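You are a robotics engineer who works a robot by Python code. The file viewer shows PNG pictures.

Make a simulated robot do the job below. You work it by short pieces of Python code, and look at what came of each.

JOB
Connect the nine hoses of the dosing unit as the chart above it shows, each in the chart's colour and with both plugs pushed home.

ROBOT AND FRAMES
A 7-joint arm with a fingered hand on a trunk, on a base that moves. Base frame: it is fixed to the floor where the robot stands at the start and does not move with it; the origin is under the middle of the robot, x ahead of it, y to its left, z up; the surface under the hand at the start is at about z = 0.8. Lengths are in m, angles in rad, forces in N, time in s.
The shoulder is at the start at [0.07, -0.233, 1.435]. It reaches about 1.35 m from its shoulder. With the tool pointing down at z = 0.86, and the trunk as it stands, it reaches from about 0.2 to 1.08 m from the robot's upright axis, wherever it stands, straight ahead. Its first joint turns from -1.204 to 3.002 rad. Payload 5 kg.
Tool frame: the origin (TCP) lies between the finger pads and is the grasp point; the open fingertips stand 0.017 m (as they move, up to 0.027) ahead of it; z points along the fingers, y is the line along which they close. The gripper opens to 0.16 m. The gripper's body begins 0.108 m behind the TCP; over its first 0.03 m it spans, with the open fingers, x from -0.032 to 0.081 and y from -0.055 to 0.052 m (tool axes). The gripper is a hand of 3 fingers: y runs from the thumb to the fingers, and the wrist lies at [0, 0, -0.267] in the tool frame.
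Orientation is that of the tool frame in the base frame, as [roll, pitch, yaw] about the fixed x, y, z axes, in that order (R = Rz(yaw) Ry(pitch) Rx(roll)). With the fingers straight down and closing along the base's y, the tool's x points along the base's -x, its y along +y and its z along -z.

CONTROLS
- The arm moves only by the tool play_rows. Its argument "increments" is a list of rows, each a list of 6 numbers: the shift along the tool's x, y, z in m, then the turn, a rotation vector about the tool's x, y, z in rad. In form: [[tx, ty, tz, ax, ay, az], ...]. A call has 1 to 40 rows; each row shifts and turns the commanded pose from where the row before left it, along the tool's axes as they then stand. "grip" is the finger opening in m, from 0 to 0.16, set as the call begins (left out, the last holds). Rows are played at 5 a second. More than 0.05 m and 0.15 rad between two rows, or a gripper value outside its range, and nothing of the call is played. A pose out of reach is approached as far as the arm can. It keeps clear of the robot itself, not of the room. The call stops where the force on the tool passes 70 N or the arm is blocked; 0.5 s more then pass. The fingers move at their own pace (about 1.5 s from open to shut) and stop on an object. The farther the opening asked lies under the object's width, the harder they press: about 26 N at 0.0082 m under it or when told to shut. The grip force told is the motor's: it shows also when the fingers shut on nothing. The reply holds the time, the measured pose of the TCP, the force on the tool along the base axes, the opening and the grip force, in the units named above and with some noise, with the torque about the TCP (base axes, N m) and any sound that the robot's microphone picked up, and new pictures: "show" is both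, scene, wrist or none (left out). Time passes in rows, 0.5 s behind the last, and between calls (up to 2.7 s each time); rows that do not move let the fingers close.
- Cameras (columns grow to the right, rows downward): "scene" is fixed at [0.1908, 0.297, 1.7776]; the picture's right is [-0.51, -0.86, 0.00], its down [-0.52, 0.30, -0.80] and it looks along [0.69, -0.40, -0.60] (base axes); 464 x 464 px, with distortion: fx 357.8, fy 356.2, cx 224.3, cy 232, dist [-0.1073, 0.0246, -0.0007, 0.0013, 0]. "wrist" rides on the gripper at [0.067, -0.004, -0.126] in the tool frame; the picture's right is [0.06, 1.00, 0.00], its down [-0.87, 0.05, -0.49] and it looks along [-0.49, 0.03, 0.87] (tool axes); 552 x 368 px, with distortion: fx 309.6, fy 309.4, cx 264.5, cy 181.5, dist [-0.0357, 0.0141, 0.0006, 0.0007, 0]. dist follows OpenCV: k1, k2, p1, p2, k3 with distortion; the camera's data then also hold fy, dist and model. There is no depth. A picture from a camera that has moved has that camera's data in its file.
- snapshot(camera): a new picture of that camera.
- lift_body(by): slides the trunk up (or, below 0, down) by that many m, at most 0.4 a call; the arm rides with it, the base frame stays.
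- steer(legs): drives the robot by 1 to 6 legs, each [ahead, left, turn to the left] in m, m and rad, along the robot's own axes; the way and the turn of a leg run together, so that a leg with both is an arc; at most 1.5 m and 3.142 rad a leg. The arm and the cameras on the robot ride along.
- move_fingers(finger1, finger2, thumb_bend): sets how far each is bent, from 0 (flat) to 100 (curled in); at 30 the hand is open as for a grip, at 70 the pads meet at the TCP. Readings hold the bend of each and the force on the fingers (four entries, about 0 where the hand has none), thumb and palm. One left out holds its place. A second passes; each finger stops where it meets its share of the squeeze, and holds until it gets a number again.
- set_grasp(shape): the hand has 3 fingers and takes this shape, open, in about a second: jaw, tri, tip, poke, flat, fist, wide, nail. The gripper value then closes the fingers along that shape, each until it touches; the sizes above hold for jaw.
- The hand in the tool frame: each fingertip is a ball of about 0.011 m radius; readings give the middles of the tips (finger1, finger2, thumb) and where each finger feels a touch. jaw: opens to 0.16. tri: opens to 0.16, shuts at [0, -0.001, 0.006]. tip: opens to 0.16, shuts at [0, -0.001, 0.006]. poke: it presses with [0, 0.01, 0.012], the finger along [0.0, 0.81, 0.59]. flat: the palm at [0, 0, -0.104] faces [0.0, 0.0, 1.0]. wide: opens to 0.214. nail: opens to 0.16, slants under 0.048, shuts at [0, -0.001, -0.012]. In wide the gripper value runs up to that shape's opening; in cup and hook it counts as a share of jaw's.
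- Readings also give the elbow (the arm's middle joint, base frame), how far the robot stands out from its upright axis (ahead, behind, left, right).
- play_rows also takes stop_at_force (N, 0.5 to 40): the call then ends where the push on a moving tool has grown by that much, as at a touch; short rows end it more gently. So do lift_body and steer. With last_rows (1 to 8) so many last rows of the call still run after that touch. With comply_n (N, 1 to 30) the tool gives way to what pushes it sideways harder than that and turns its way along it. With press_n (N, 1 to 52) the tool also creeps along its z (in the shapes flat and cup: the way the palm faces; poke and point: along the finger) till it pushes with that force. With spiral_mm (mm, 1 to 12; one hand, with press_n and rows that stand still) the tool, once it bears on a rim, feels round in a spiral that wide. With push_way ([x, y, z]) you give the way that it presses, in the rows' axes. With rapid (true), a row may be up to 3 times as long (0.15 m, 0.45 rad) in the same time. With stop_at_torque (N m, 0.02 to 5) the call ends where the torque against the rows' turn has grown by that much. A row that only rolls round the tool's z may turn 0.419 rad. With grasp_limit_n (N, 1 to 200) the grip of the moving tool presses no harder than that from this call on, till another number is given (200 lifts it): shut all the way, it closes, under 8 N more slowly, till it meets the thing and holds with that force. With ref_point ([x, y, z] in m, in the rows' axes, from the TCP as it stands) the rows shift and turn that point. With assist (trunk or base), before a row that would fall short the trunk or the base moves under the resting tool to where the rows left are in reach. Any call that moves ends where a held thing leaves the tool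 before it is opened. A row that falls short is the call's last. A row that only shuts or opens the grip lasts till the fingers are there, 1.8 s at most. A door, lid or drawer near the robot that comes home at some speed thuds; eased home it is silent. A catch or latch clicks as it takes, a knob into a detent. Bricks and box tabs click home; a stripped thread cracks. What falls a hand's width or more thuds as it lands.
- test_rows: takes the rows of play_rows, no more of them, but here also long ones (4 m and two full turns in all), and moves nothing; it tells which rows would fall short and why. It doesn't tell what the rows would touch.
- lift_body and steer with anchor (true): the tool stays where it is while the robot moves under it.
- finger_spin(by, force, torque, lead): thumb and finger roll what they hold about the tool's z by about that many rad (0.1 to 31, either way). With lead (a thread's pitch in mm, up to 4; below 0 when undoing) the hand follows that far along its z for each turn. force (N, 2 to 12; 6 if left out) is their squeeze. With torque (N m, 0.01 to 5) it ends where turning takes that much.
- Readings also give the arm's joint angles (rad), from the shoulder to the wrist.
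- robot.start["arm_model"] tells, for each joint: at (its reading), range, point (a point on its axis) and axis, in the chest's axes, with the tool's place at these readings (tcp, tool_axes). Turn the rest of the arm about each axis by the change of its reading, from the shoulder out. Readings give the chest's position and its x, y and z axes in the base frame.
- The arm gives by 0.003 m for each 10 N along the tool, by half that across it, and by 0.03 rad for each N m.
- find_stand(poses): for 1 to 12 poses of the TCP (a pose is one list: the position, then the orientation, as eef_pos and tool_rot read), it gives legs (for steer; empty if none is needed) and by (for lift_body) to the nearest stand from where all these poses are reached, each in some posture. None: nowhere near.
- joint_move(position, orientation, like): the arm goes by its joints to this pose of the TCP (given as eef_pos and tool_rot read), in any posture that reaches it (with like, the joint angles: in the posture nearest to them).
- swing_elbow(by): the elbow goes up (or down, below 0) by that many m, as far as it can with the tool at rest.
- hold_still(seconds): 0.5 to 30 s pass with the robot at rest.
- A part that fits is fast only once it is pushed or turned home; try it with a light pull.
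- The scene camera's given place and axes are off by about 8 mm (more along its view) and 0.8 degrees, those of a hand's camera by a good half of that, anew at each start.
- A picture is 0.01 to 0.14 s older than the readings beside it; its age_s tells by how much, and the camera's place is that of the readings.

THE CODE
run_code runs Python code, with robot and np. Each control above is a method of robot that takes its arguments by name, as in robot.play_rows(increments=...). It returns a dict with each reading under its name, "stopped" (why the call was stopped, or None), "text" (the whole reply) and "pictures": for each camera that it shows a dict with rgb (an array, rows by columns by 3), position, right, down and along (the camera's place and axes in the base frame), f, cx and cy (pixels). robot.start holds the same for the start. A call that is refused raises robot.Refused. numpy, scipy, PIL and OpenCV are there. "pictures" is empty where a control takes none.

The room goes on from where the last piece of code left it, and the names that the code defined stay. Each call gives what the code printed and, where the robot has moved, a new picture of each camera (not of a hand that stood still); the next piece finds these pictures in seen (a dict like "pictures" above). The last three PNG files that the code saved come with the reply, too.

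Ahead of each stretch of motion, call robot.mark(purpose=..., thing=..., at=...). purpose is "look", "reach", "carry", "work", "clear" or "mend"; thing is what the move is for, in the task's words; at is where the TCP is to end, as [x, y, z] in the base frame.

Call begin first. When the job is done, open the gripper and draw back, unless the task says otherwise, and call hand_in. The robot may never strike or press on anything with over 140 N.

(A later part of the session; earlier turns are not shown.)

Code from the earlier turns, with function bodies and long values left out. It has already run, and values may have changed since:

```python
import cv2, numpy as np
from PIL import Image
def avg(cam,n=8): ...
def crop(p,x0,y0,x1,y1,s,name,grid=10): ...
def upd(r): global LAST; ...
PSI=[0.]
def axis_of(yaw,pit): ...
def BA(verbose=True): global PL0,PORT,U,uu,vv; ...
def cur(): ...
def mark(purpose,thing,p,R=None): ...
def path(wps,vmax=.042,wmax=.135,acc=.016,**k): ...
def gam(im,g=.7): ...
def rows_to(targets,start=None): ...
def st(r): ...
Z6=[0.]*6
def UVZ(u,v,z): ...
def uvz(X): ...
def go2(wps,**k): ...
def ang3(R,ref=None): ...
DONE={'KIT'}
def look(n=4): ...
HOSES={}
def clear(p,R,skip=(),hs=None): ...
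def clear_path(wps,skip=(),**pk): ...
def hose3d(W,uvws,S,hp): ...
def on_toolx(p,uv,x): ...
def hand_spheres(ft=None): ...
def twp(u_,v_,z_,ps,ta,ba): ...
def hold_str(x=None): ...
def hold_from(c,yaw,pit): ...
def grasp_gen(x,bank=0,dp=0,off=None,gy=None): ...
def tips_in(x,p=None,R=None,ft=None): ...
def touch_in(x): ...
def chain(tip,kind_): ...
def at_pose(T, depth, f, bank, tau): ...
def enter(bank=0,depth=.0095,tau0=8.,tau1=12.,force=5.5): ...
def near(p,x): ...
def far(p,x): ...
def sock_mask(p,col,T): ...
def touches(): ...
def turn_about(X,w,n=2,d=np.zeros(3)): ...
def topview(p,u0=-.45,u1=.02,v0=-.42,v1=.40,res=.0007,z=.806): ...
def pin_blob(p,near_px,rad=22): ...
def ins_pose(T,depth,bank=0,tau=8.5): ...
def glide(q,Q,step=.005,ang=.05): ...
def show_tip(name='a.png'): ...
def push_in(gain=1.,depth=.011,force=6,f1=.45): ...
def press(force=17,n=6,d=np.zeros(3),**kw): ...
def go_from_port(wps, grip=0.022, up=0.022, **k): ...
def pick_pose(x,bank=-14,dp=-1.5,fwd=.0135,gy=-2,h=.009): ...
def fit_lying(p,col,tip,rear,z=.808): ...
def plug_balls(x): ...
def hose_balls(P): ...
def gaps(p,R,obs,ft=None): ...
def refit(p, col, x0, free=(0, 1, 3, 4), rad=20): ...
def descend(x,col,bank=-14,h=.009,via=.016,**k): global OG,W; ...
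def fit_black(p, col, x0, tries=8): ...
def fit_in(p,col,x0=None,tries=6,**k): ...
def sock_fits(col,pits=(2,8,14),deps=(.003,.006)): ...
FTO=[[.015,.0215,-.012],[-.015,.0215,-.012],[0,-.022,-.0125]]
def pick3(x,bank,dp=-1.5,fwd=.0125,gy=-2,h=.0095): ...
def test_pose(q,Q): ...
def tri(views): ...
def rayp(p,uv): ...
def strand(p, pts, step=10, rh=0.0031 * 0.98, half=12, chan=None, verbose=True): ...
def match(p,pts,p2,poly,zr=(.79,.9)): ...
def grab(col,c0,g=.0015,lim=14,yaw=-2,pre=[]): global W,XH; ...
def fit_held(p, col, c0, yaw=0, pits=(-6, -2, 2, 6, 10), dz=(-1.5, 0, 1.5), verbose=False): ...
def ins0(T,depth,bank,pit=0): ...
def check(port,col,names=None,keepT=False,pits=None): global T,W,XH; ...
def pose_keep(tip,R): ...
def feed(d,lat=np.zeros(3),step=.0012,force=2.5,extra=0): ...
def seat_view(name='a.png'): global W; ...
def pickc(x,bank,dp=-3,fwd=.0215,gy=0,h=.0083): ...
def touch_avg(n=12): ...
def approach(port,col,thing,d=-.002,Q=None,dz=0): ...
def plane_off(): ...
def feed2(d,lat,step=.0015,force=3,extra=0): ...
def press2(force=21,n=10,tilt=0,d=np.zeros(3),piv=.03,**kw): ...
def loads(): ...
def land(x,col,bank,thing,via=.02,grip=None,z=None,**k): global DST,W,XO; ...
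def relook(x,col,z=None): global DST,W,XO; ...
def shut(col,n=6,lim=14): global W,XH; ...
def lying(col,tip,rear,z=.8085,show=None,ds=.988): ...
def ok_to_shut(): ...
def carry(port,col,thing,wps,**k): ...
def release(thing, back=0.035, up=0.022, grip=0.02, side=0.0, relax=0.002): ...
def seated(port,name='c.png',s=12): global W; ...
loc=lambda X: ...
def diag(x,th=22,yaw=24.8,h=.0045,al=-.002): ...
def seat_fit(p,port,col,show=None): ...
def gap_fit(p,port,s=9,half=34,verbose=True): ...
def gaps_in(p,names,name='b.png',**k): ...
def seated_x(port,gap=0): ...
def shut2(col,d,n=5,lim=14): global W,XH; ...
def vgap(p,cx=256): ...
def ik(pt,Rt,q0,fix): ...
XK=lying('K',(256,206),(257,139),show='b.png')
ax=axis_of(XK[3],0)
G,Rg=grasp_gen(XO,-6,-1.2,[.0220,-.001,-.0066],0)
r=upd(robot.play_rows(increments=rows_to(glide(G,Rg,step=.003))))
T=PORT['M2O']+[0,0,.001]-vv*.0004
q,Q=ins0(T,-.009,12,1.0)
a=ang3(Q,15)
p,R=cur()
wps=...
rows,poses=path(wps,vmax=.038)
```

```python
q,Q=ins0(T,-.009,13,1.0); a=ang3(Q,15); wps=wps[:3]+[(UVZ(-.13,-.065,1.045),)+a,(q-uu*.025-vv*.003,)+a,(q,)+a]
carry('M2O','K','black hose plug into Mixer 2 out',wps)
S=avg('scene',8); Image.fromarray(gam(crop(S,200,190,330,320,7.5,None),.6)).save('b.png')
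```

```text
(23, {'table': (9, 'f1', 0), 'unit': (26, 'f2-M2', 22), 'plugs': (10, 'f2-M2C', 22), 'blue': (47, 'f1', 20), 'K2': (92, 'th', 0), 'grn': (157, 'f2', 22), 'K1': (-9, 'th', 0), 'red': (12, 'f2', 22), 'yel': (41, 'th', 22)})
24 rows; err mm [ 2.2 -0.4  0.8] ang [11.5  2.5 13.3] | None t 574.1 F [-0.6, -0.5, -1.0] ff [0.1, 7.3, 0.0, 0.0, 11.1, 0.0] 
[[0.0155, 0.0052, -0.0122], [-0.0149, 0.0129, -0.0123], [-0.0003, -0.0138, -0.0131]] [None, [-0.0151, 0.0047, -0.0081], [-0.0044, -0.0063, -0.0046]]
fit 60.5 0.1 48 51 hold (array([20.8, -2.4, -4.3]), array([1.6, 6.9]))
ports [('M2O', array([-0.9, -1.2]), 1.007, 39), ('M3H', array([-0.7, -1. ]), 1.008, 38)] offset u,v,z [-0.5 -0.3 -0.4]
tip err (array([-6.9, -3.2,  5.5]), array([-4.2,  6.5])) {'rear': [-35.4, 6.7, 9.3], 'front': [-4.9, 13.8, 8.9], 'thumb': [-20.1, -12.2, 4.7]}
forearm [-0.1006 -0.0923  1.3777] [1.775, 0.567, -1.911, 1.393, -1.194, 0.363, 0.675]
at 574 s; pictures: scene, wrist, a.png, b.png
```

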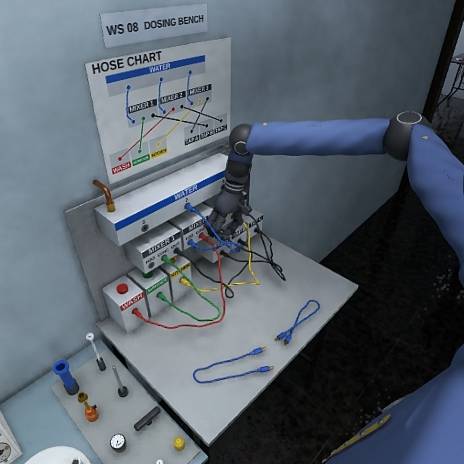

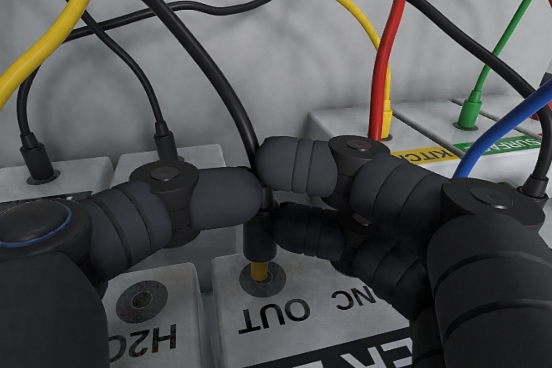

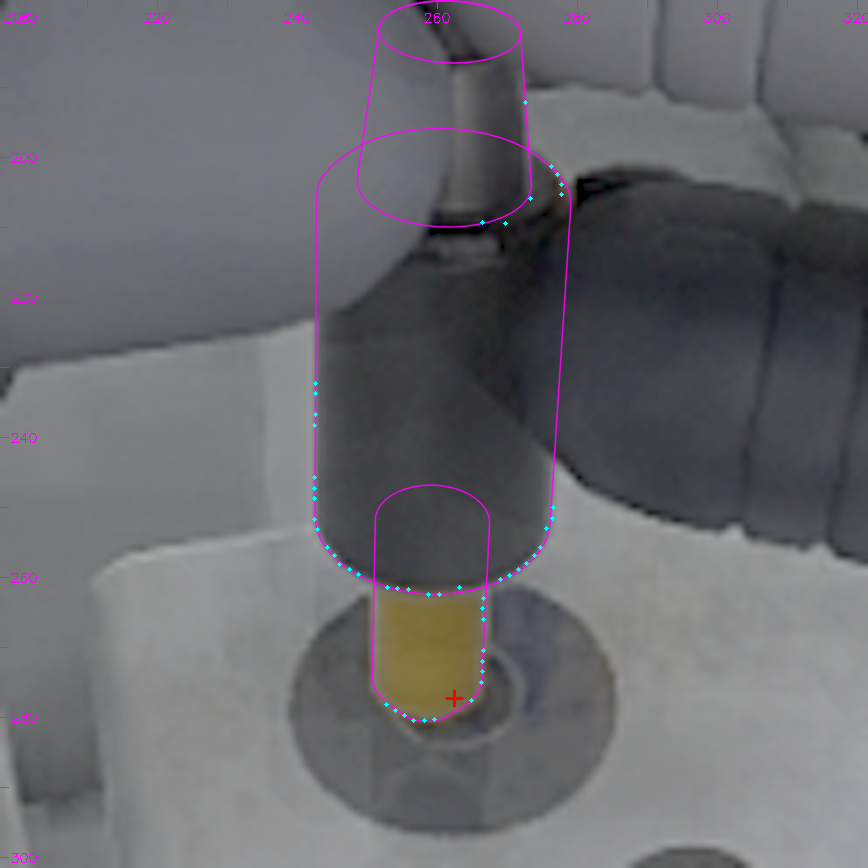

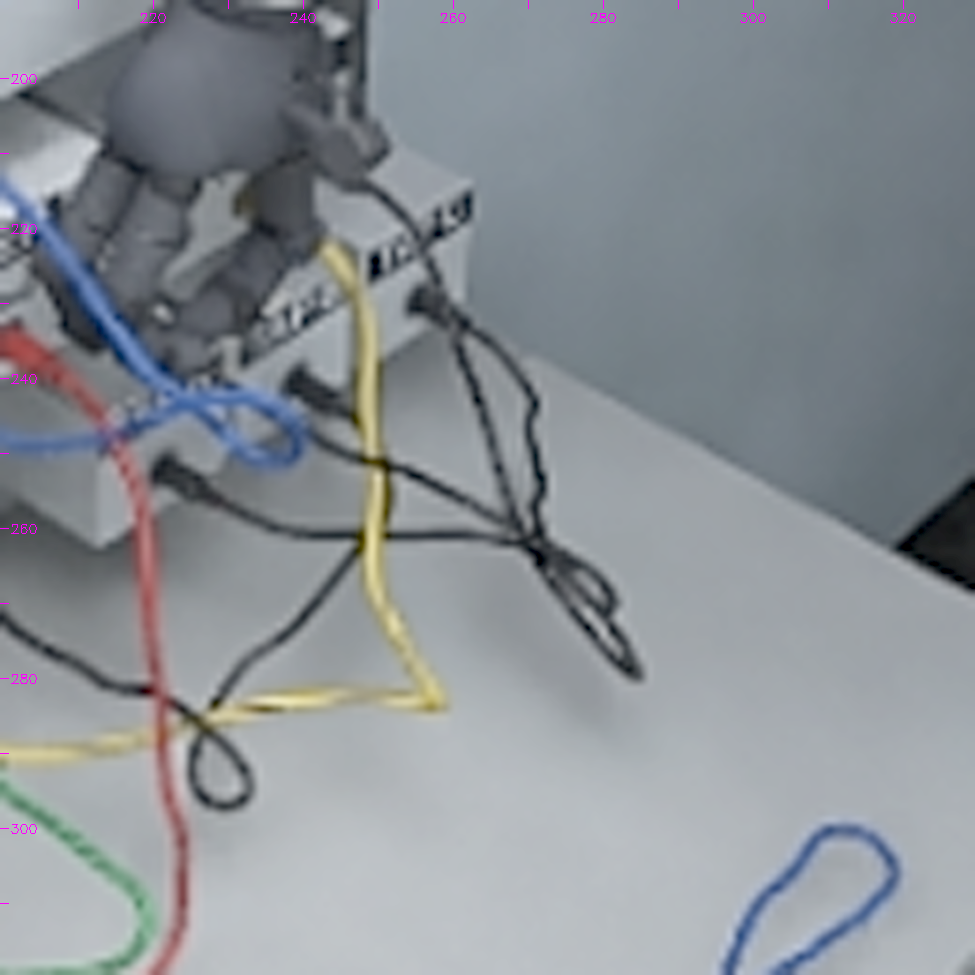

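```python
q,Q=ins0(T,-.0015,13,4.2); print(ang3(Q,15),clear(q,Q)['unit'],clear(q+uu*.008,Q)['unit'])
approach('M2O','K','black hose plug into Mixer 2 out',d=-.0015,Q=Q,dz=.0006); e=plane_off()
```

```text
(np.float64(14.142581377787824), np.float64(-0.033460038823622335), np.float64(13.074700184008607)) (13, 'wrist-water') (5, 'wrist-water')
None | t 575.1 F(u,v,z) [-0.1 -0.9 -0.8] mean None ff [0.0, 7.2, 0.0, 0.0, 11.3, 0.1] []
fit 73.5 0.14 54 55 hold (array([20.9, -2.6, -4.5]), array([2. , 7.7]))
ports [('M2O', array([-0.6, -1.7]), 1.018, 43), ('M3H', array([-1.8, -1.6]), 1.012, 32)] offset u,v,z [-1.8 -0.4  0.4]
tip err (array([-2.5,  0.6,  0.9]), array([-0.9,  5. ])) {'rear': [-35.3, 7.0, 10.0], 'front': [-4.7, 14.0, 9.2], 'thumb': [-20.1, -12.0, 5.3]}
offset if at the face (v,z) [ 1.2 -1.8]
at 575 s; pictures: scene, wrist, a.png
```

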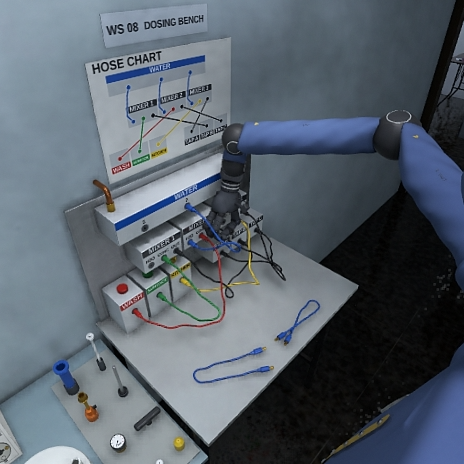

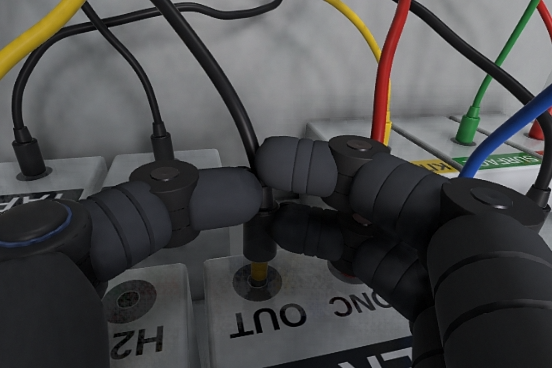

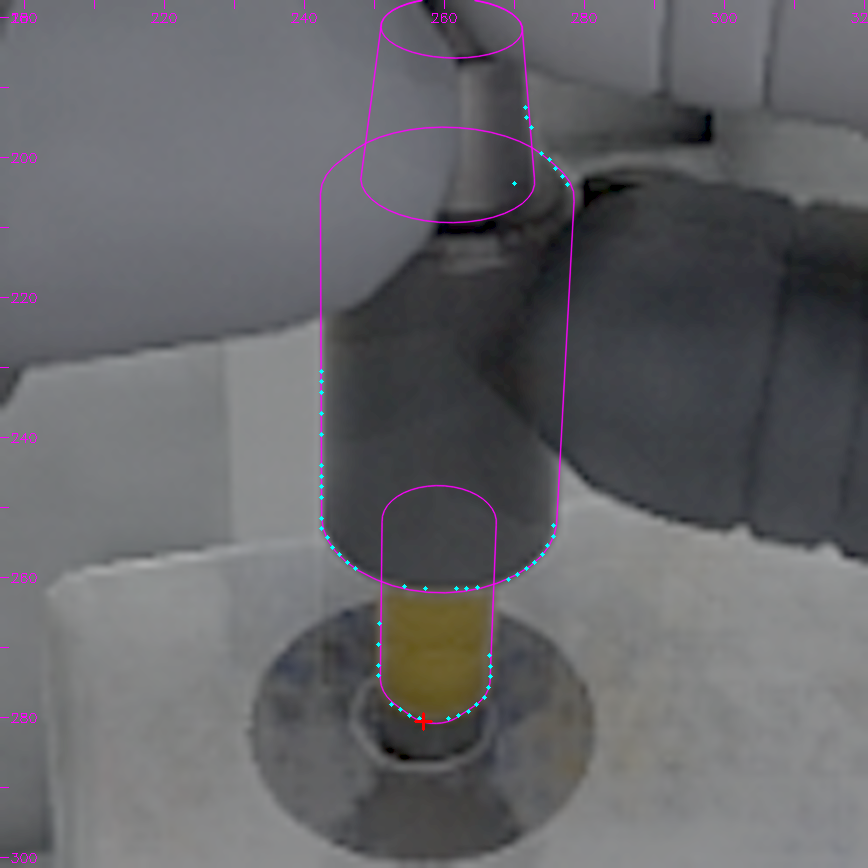

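```python
r=feed(.012,np.array([0,0,-.0004])-vv*.0006,step=.0015,force=3); seat_view(); print(clear(*cur()))
```

```text
stopped in row 7: the force on the tool changed by as much as was asked; the commanded pose now lies on the row's line, as far along as the tool got | t 576.9 F(u,v,z) [-0.3  0.3  1. ] mean None ff [0.0, 7.8, 0.1, 0.0, 11.6, 0.0] []
moved [ 7.  -0.7 -1.1] tip [ 4.4 -0.2 -0.2]
{'table': (216, 'th'), 'unit': (9, 'wrist-water'), 'plugs': (5, 'f2-M2C'), 'blue': (53, 'f2'), 'K2': (108, 'f2'), 'grn': (155, 'f2'), 'K1': (77, 'th'), 'red': (10, 'f2'), 'yel': (34, 'th')}
at 577 s; pictures: scene, wrist, a.png
```

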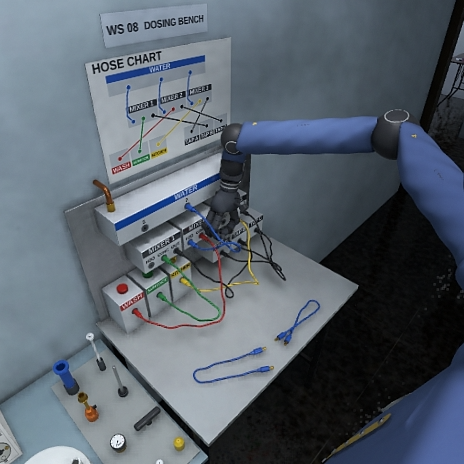

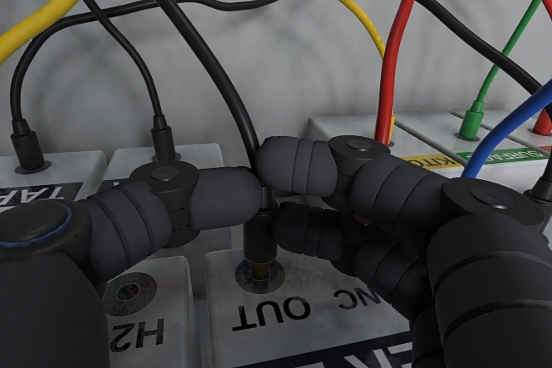

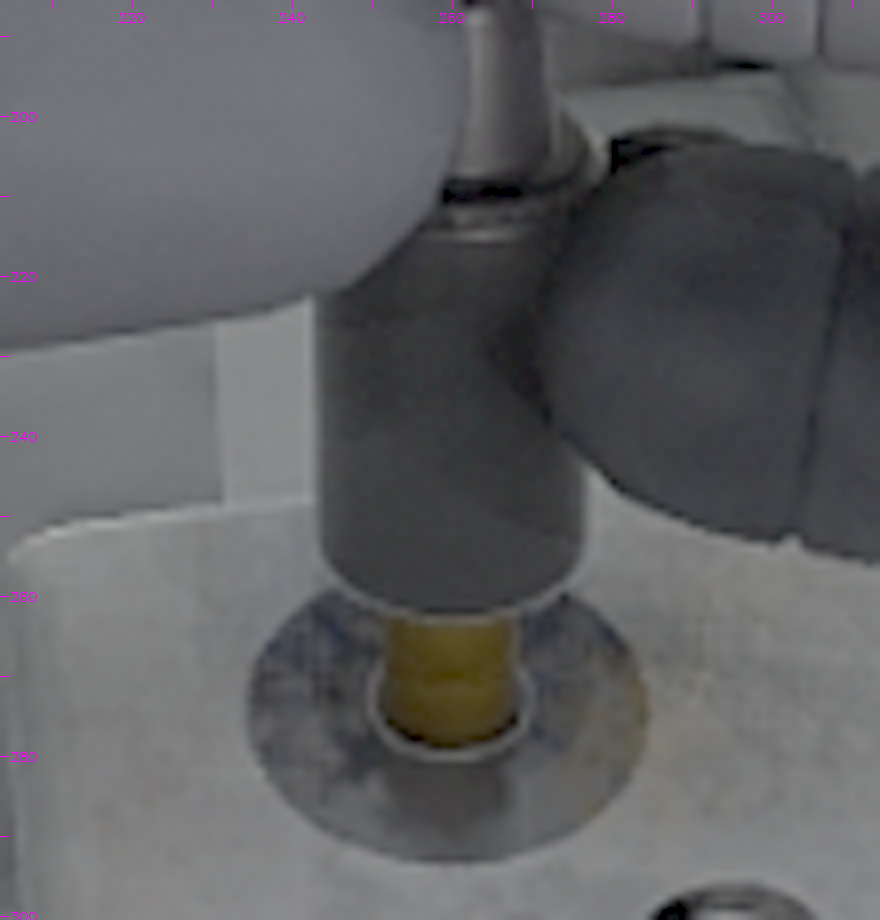

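```python
check('M2O','K'); e=plane_off(); W=look(8); Image.fromarray(gam(crop(W,235,250,287,297,18,None),.5)).save('b.png'); print(r['text'][:400])
```

```text
fit 54.0 0.18 47 55 hold (array([20.7, -2.3, -3.9]), array([2.3, 5.5]))
ports [('M2O', array([-0.3, -0.3]), 1.014, 32), ('M3H', array([-0.8, -0.3]), 1.012, 31)] offset u,v,z [-0.5 -0.2  0.3]
tip err (array([ 3.1,  0. , -0.4]), array([-0.3,  2.9])) {'rear': [-35.4, 7.4, 8.1], 'front': [-4.8, 14.0, 8.3], 'thumb': [-20.4, -11.8, 4.0]}
offset if at the face (v,z) [-0.5  2. ]
time: 576.9
eef_pos: [1.031, -0.1779, 1.0182]
tool_rot: [2.919, 0.0, -2.901]
wrist_force: [-0.4, 0.2, 1.0]
moment: [0.0, -0.06, 0.01]
opening: 0.0
finger_force: 14.5
shape: nail
bend: [76.0, 73.0, 60.0]
finger forces: [0.0, 7.8, 0.1, 0.0, 11.6, 0.0]
fingertips: [[0.0155, 0.0052, -0.0122], [-0.0149, 0.0129, -0.0123], [-0.0003, -0.0138, -0.0131]]
touch: [-, [-0.016, 0.005, -0.0082], [-0.0042, -0.006
at 577 s; pictures: a.png, b.png
```

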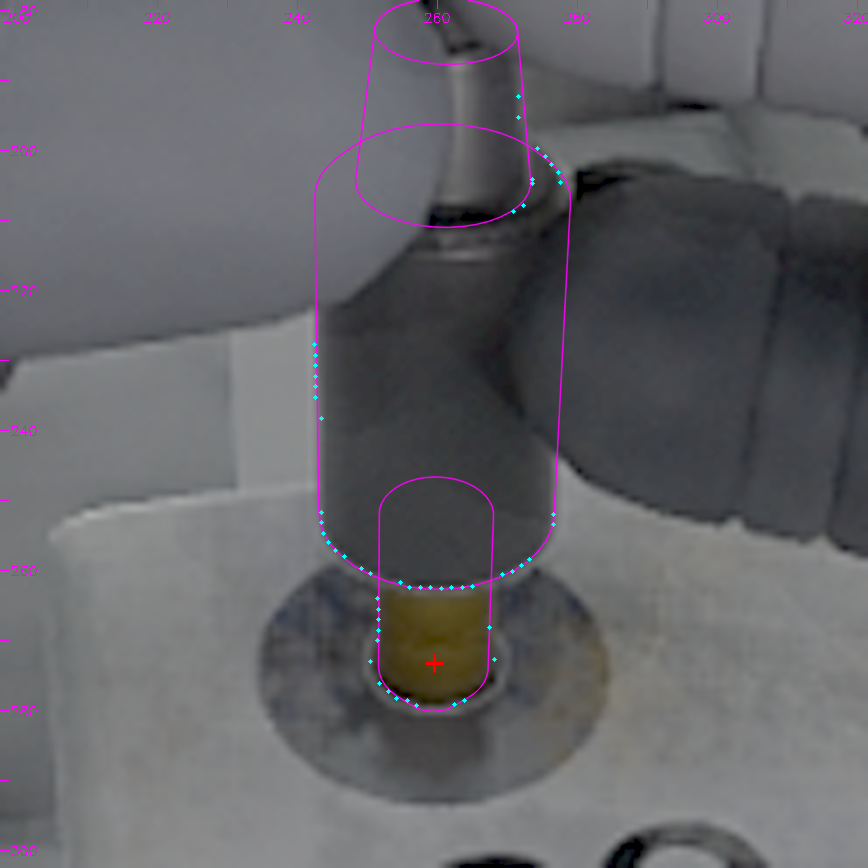

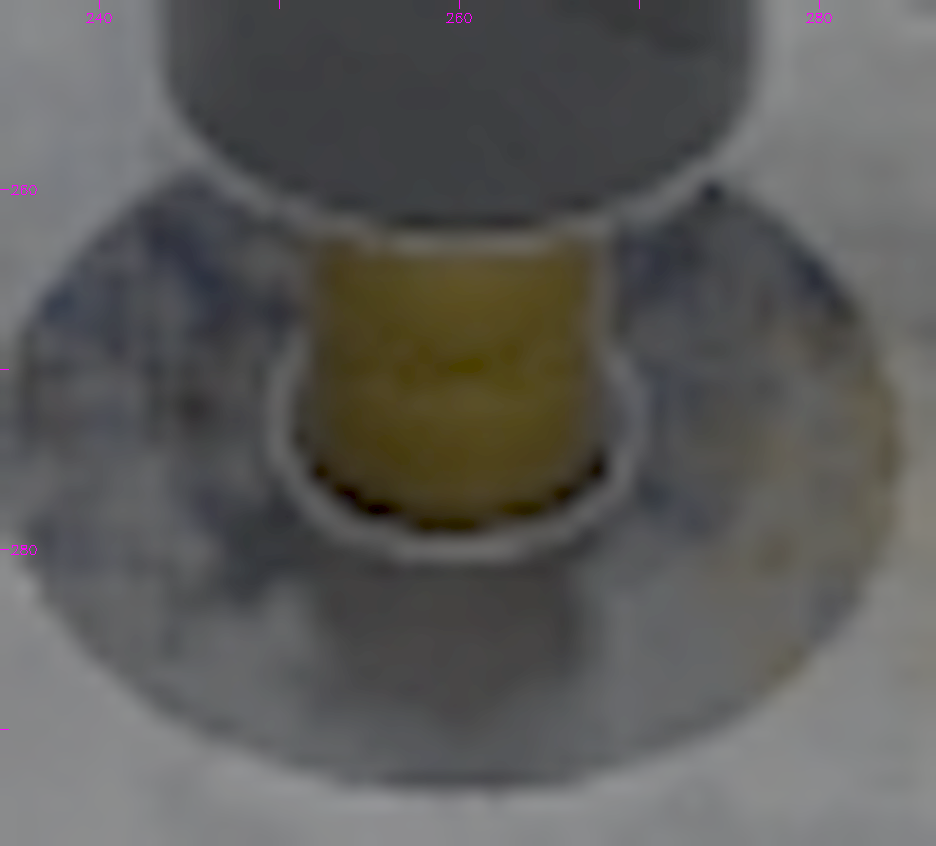

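```python
r=feed(.007,np.array([0,0,.0005]),step=.0014,force=3.5); seat_view(); print(clear(*cur())['unit'])
```

```text
stopped in row 3: the force on the tool changed by as much as was asked; the commanded pose now lies on the row's line, as far along as the tool got | t 578.0 F(u,v,z) [-0.6  0.3 -0.2] mean None ff [0.0, 8.3, 0.0, 0.0, 11.8, 0.0] []
moved [ 0.7 -0.8  1.5] tip [ 3.9 -0.8  1.1]
(8, 'wrist-water')
at 578 s; pictures: scene, wrist, a.png
```

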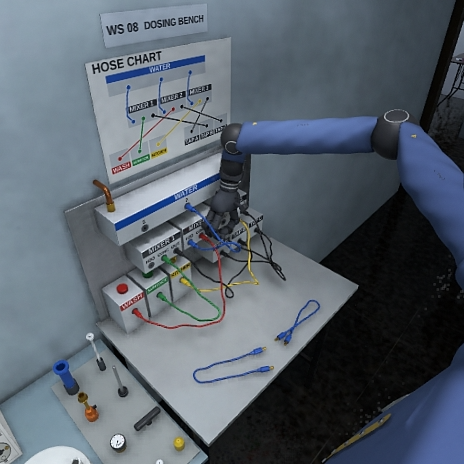

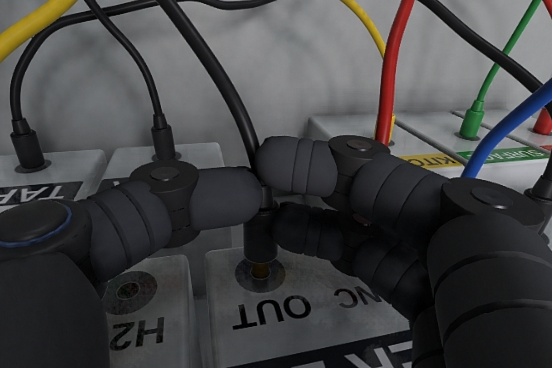

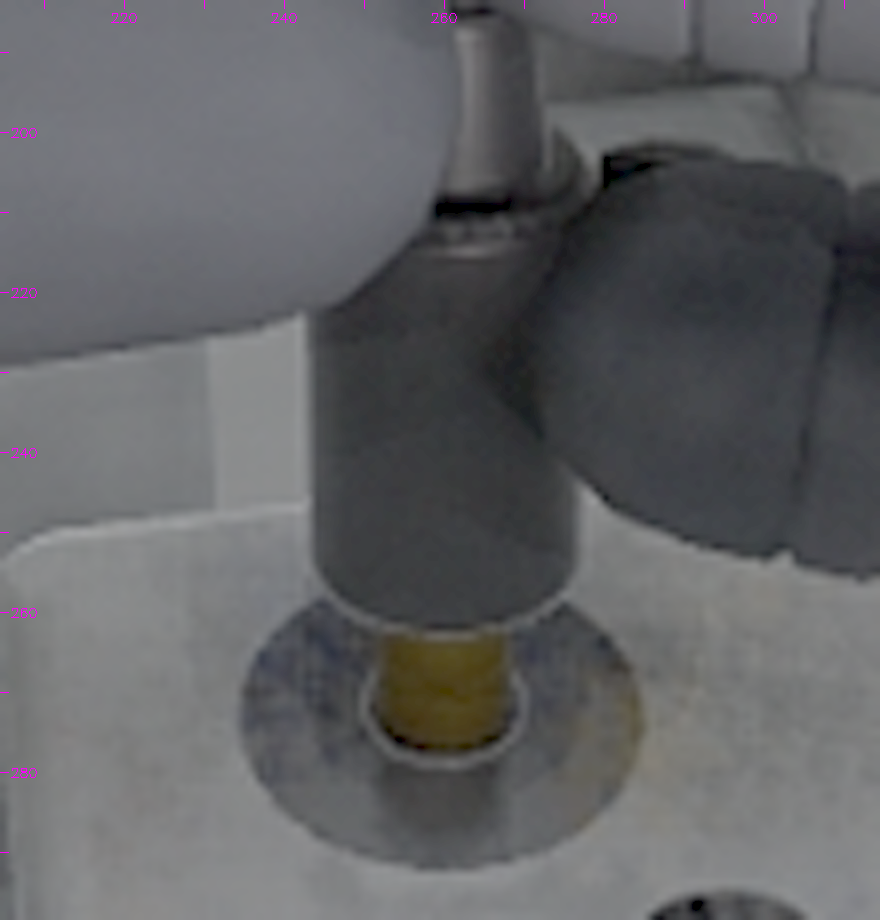

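```python
p,R=cur(); r=upd(robot.play_rows(increments=rows_to(glide(p+uu*.003,R,step=.0015))+[Z6]*3)); st(r); loads(); print(((cur()[0]-p)@np.stack([uu,vv,[0,0,1]],1)*1000).round(1)); seat_view()
```

```text
None | t 579.0 F(u,v,z) [-8.6  1.5  1. ] mean [-7.2, -0.73, 0.79] ff [0.0, 9.5, 0.0, 0.0, 12.2, 0.1] []
F [-7.1  1.2  0.8] M about the mouth [0.002 0.019 0.044] hand [13.8  0.  12.8] tip (array([ 4. , -0.5, -0.6]), array([-0.3,  2.9]))
[ 0.2  0.3 -1.7]
at 579 s; pictures: scene, wrist, a.png
```

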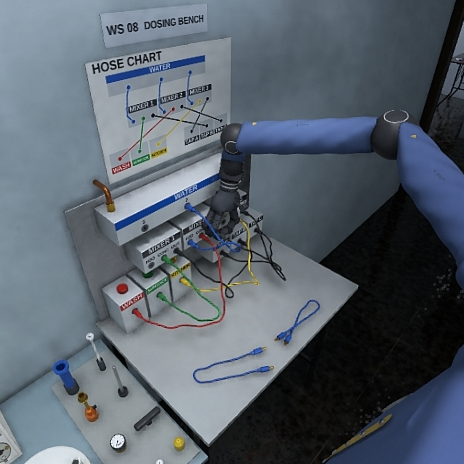

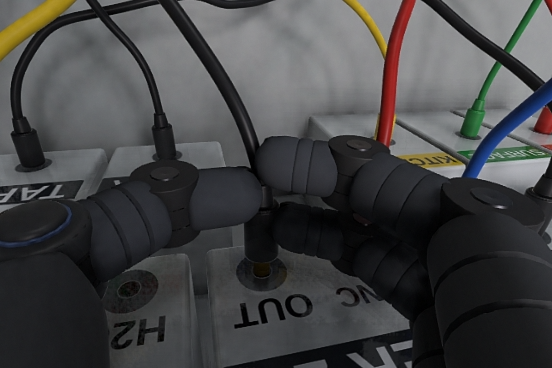

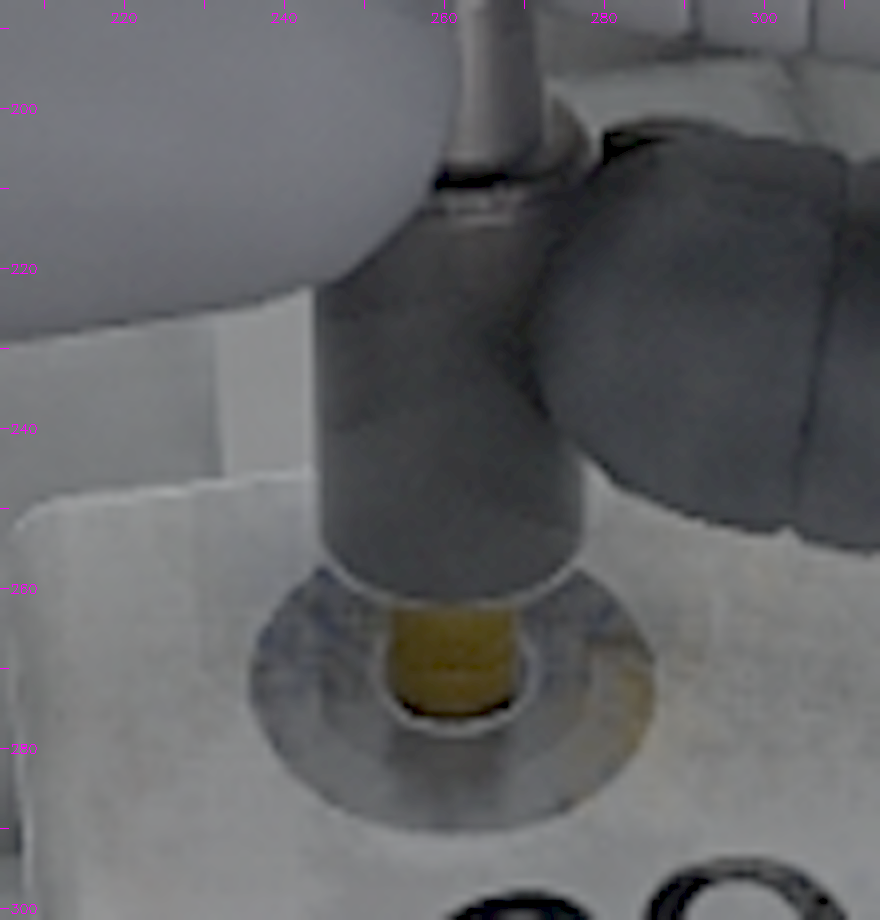

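```python
p,R=cur(); r=upd(robot.play_rows(increments=rows_to(glide(p+uu*.0015+vv*.0006+[0,0,.0027],R,step=.0012))+[Z6]*3)); st(r); loads(); print(((cur()[0]-p)@np.stack([uu,vv,[0,0,1]],1)*1000).round(1),clear(*cur())['unit']); seat_view()
```

```text
None | t 580.3 F(u,v,z) [-3.9 -0.8 -0.2] mean [-4.05, -0.94, -0.41] ff [0.1, 7.3, 0.0, 0.0, 13.9, 0.1] []
F [-4.2  0.2 -0.4] M about the mouth [ 0.008 -0.033  0.04 ] hand [13.8 -0.1 12.8] tip (array([ 7.5, -0.4,  1.4]), array([-0.3,  2.8]))
[3.5 0.2 2.1] (4, 'wrist-water')
at 580 s; pictures: scene, wrist, a.png
```

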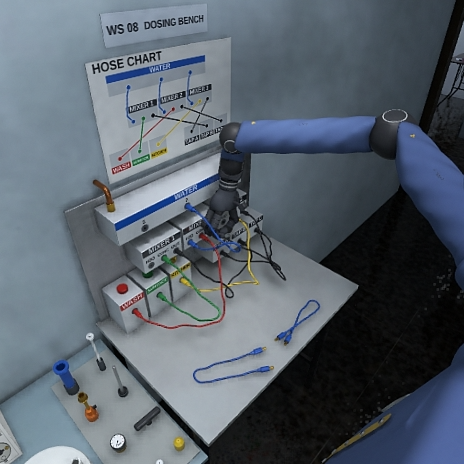

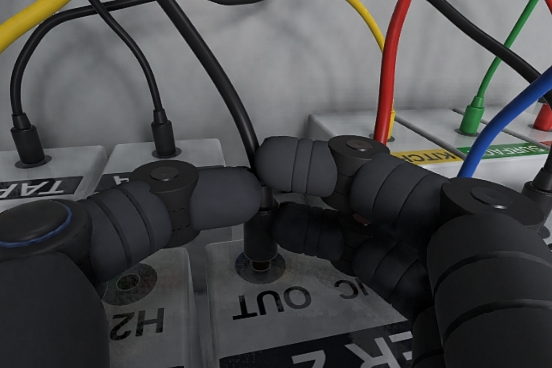

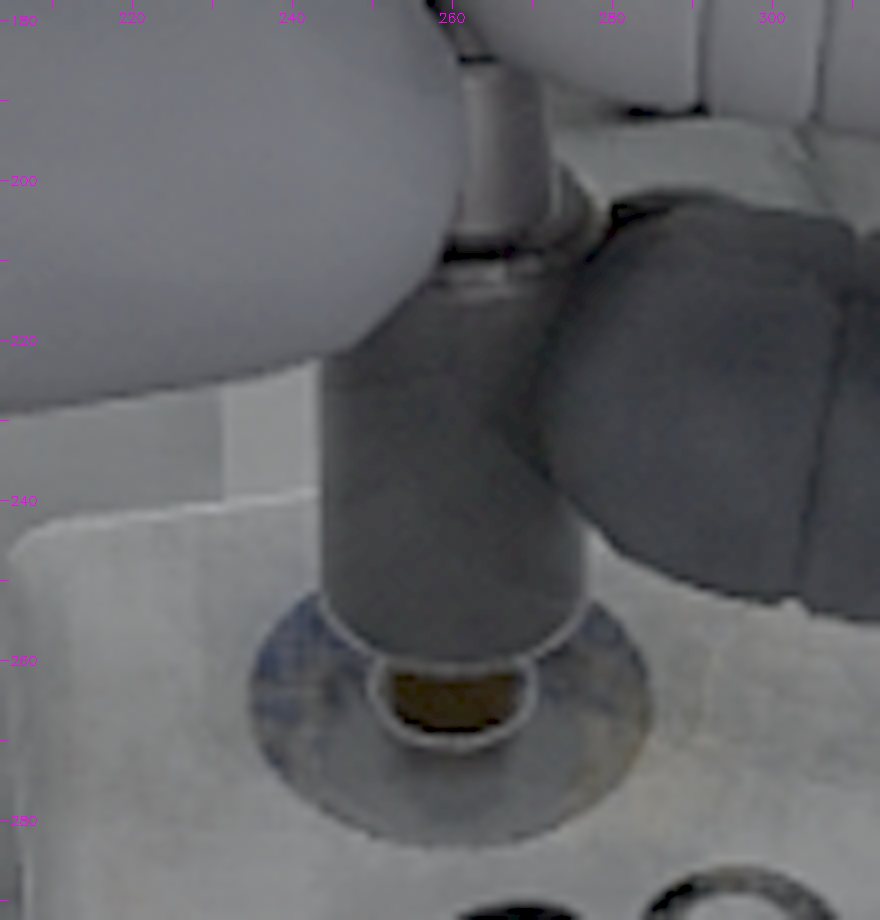

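```python
p,R=cur(); r=upd(robot.play_rows(increments=rows_to(turn_about(T-uu*.027,-R[:,1]*np.radians(2.7),2,d=[0,0,.0008])))); st(r); print(clear(*cur())['unit'])
ok=press2(22,10,tilt=0,d=[0,0,.0005],grasp_limit_n=20); print(ok); loads(); seat_view()
```

```text
None | t 581.2 F(u,v,z) [-1.8  0.1 -2.1] mean None ff [0.0, 6.0, 0.1, 0.0, 16.8, 0.0] []
(12, 'palm-water')
None | t 583.3 F(u,v,z) [-22.   -1.9   0.4] mean [-18.08, -5.76, 0.5] ff [0.0, 11.8, 0.0, 0.0, 26.5, 0.1] []
  moved [3.3 0.7 1.5] [None, [-19.7, 8.8, 2.4], [-34.7, -1.6, -3.0]] (9, 'palm-water')
False
F [-19.   -0.6   0.5] M about the mouth [0.025 0.054 0.079] hand [13.7  2.5 13. ] tip (array([10.8,  0.7,  5.4]), array([-0.9,  5.4]))
at 583 s; pictures: scene, wrist, a.png
```

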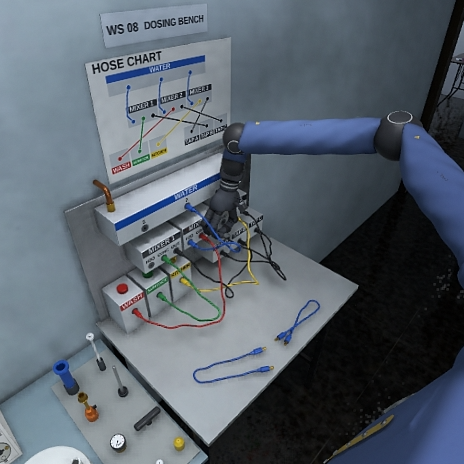

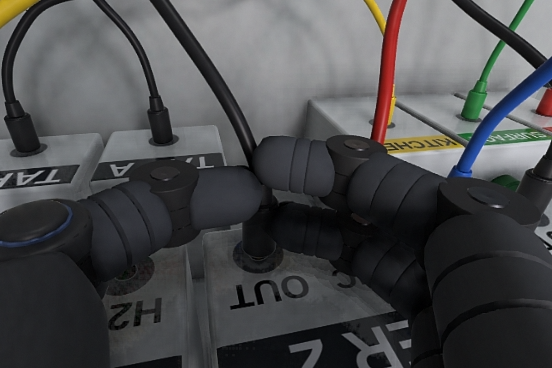

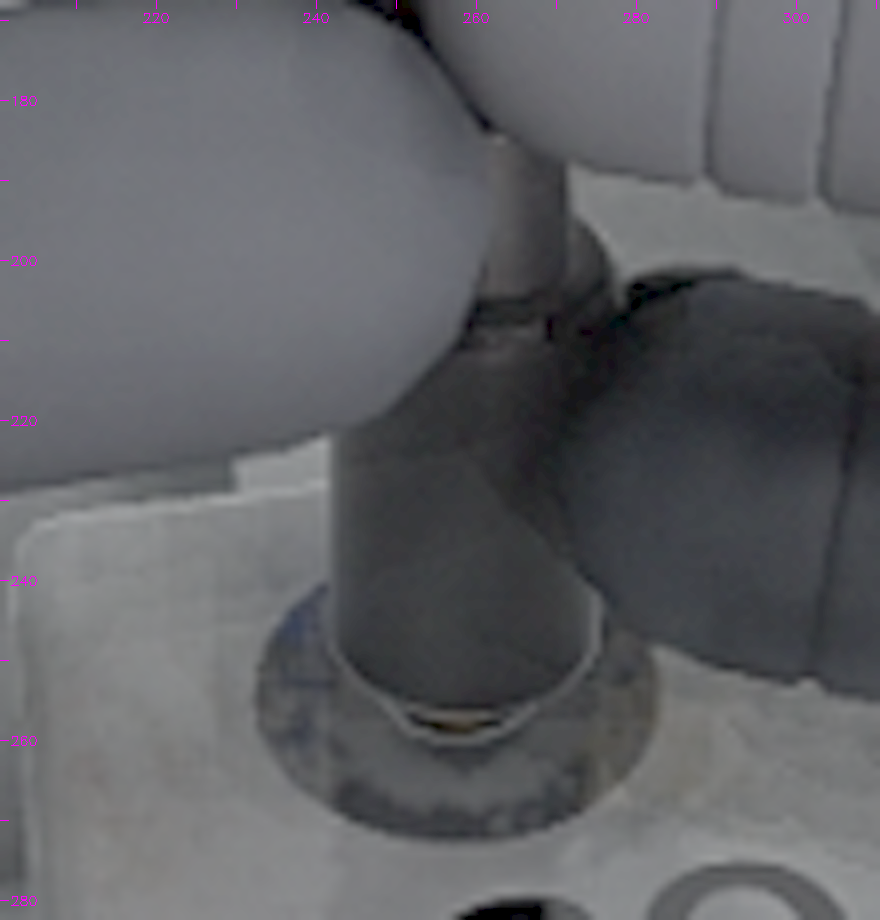

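```python
ok=press2(25,8,tilt=0,d=-vv*.0016+np.array([0,0,.0007]),grasp_limit_n=20); print(ok); loads(); seat_view()
```

```text
None | t 585.1 F(u,v,z) [-26.4   1.4   0.7] mean [-19.13, -4.11, 0.21] ff [0.0, 13.1, 0.0, 0.0, 30.6, 0.0] [('heard', 'snap')]
  moved [ 5.  -2.5 -0.2] [None, [-13.9, 6.6, 0.2], [-29.5, -3.0, -3.4]] (4, 'palm-water')
True
F [-19.5   1.2   0.2] M about the mouth [0.009 0.076 0.039] hand [13.8  2.5 13. ] tip (array([15.9, -1.7,  5.1]), array([-0.8,  5.3]))
at 585 s; pictures: scene, wrist, a.png
```

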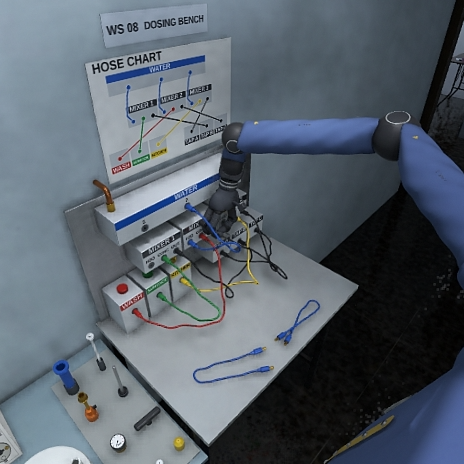

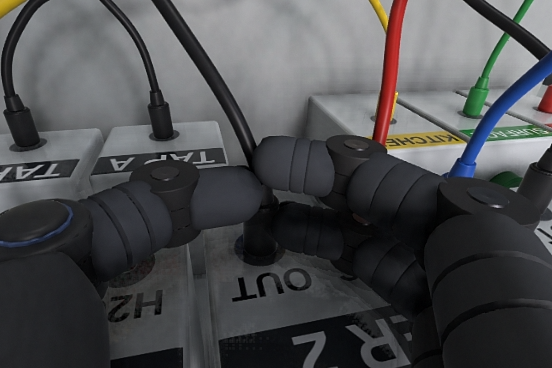

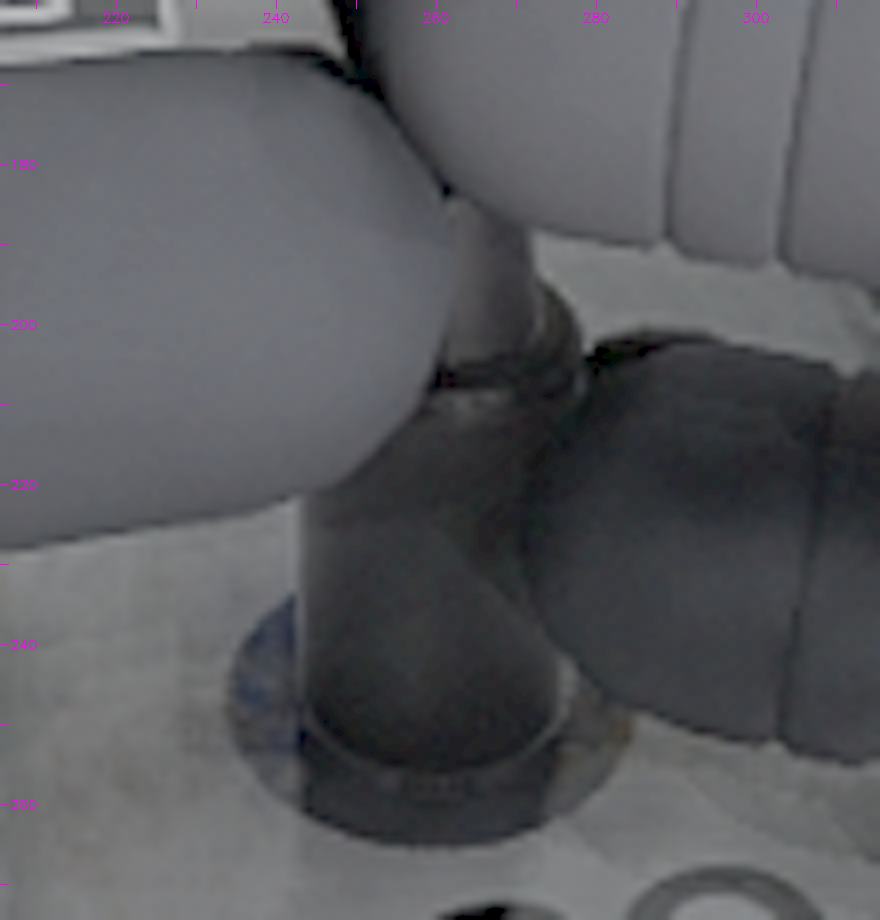

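```python
DONE.add('M2O'); W=look(8); WM2O=W; gaps_in(W,['TB','TA','SURF'],'b.png',half=28,s=7); g=gap_fit(W,'M2O',half=40,s=7)[0]
release('black hose plug in Mixer 2 out',side=-.008); W=look(8); WM2Ob=W; gaps_in(W,['M2O','KIT'],'a.png',half=36,s=8); gaps_in(W,['TB','SURF'],'c.png',half=28,s=8)
```

```text
TB gap mm 1.28 view angle 69 dist 0.29 edges 47 64 res 0.17 [ 1.2 -0.   1.3 -0.8 -1.8 -0.2]
TA gap mm -0.08 view angle 67 dist 0.27 edges 45 47 res 0.13 [ 1.2  0.2 -0.1  0.8  2.1 -0. ]
SURF gap mm -1.8 view angle 74 dist 0.38 edges 19 44 res 0.14 [ 0.9  0.7 -1.8  0.1  0.3  0.5]
M2O gap mm 1.25 view angle 46 dist 0.15 edges 37 28 res 0.19 [ 1.1 -0.2  1.3 -0.1  1.  -0.5]
None | t 587.1 F(u,v,z) [-0.6 -0.3  0.7] mean None ff [0.1, 0.0, 0.1, 0.0, 0.1, 0.0] []
M2O gap mm -0.01 view angle 44 dist 0.19 edges 47 67 res 0.21 [-0.3 -0.1 -0.   0.7  0.7 -0.2]
KIT gap mm -2.49 view angle 67 dist 0.36 edges 19 13 res 0.09 [-0.1  0.  -2.5  0.4  0.4  0.3]
TB gap mm 1.61 view angle 65 dist 0.32 edges 45 41 res 0.14 [ 0.   0.3  1.6 -0.9 -0.4  2. ]
SURF gap mm 1.35 view angle 71 dist 0.42 edges 32 36 res 0.1 [-0.3  0.   1.4  0.2  0.2  0.1]
at 587 s; pictures: scene, wrist, b.png, a.png, c.png
```

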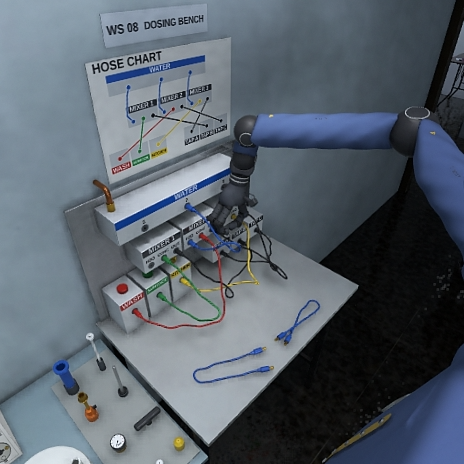

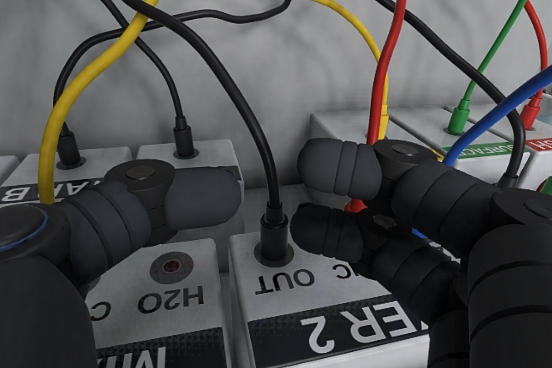

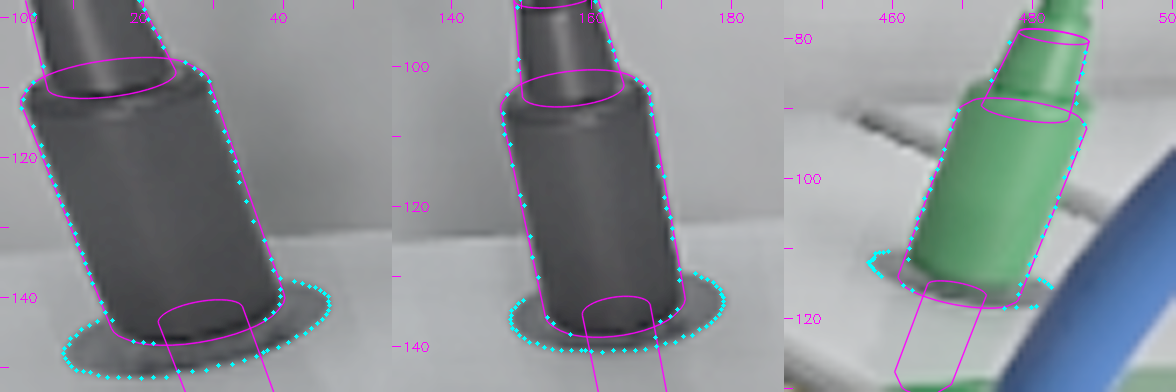

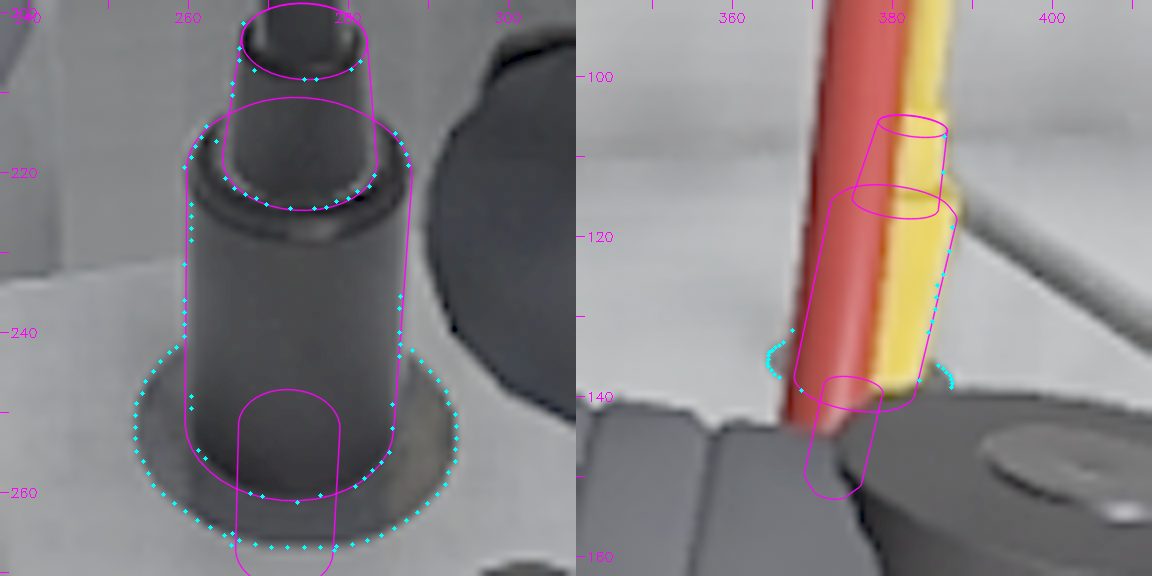

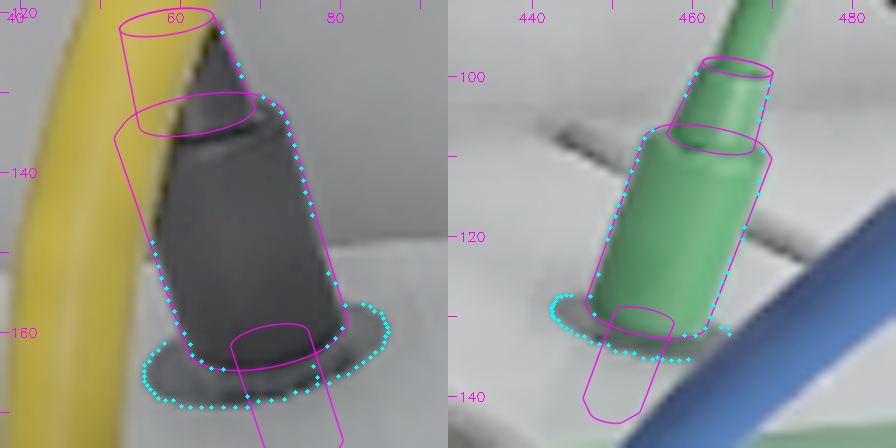

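```python
S=avg('scene',10); Image.fromarray(gam(crop(S,200,190,330,350,6,None),.6)).save('b.png'); Image.fromarray(gam(topview(S,u1=-.2,v1=.35,v0=-.3,res=.0006),.7)).save('c.png')
k3=hose3d(W,[(272,190),(262,150),(240,100),(200,52),(155,15),(130,2)],S,[(216,231),(225,240),(238,248),(252,253),(268,260),(278,268)])
```

```text
(272, 190) [-0.0418 -0.051   1.0211] 0.2
(262, 150) [-0.0609 -0.0545  1.0098] 0.3
(240, 100) [-0.0851 -0.0642  0.9977] 0.2
(200, 52) [-0.1057 -0.0823  0.9776] 0.3
(155, 15) [-0.1221 -0.1039  0.9621] 0.2
(130, 2) [-0.1276 -0.1172  0.9503] 0.4
at 587 s; pictures: b.png, c.png
```

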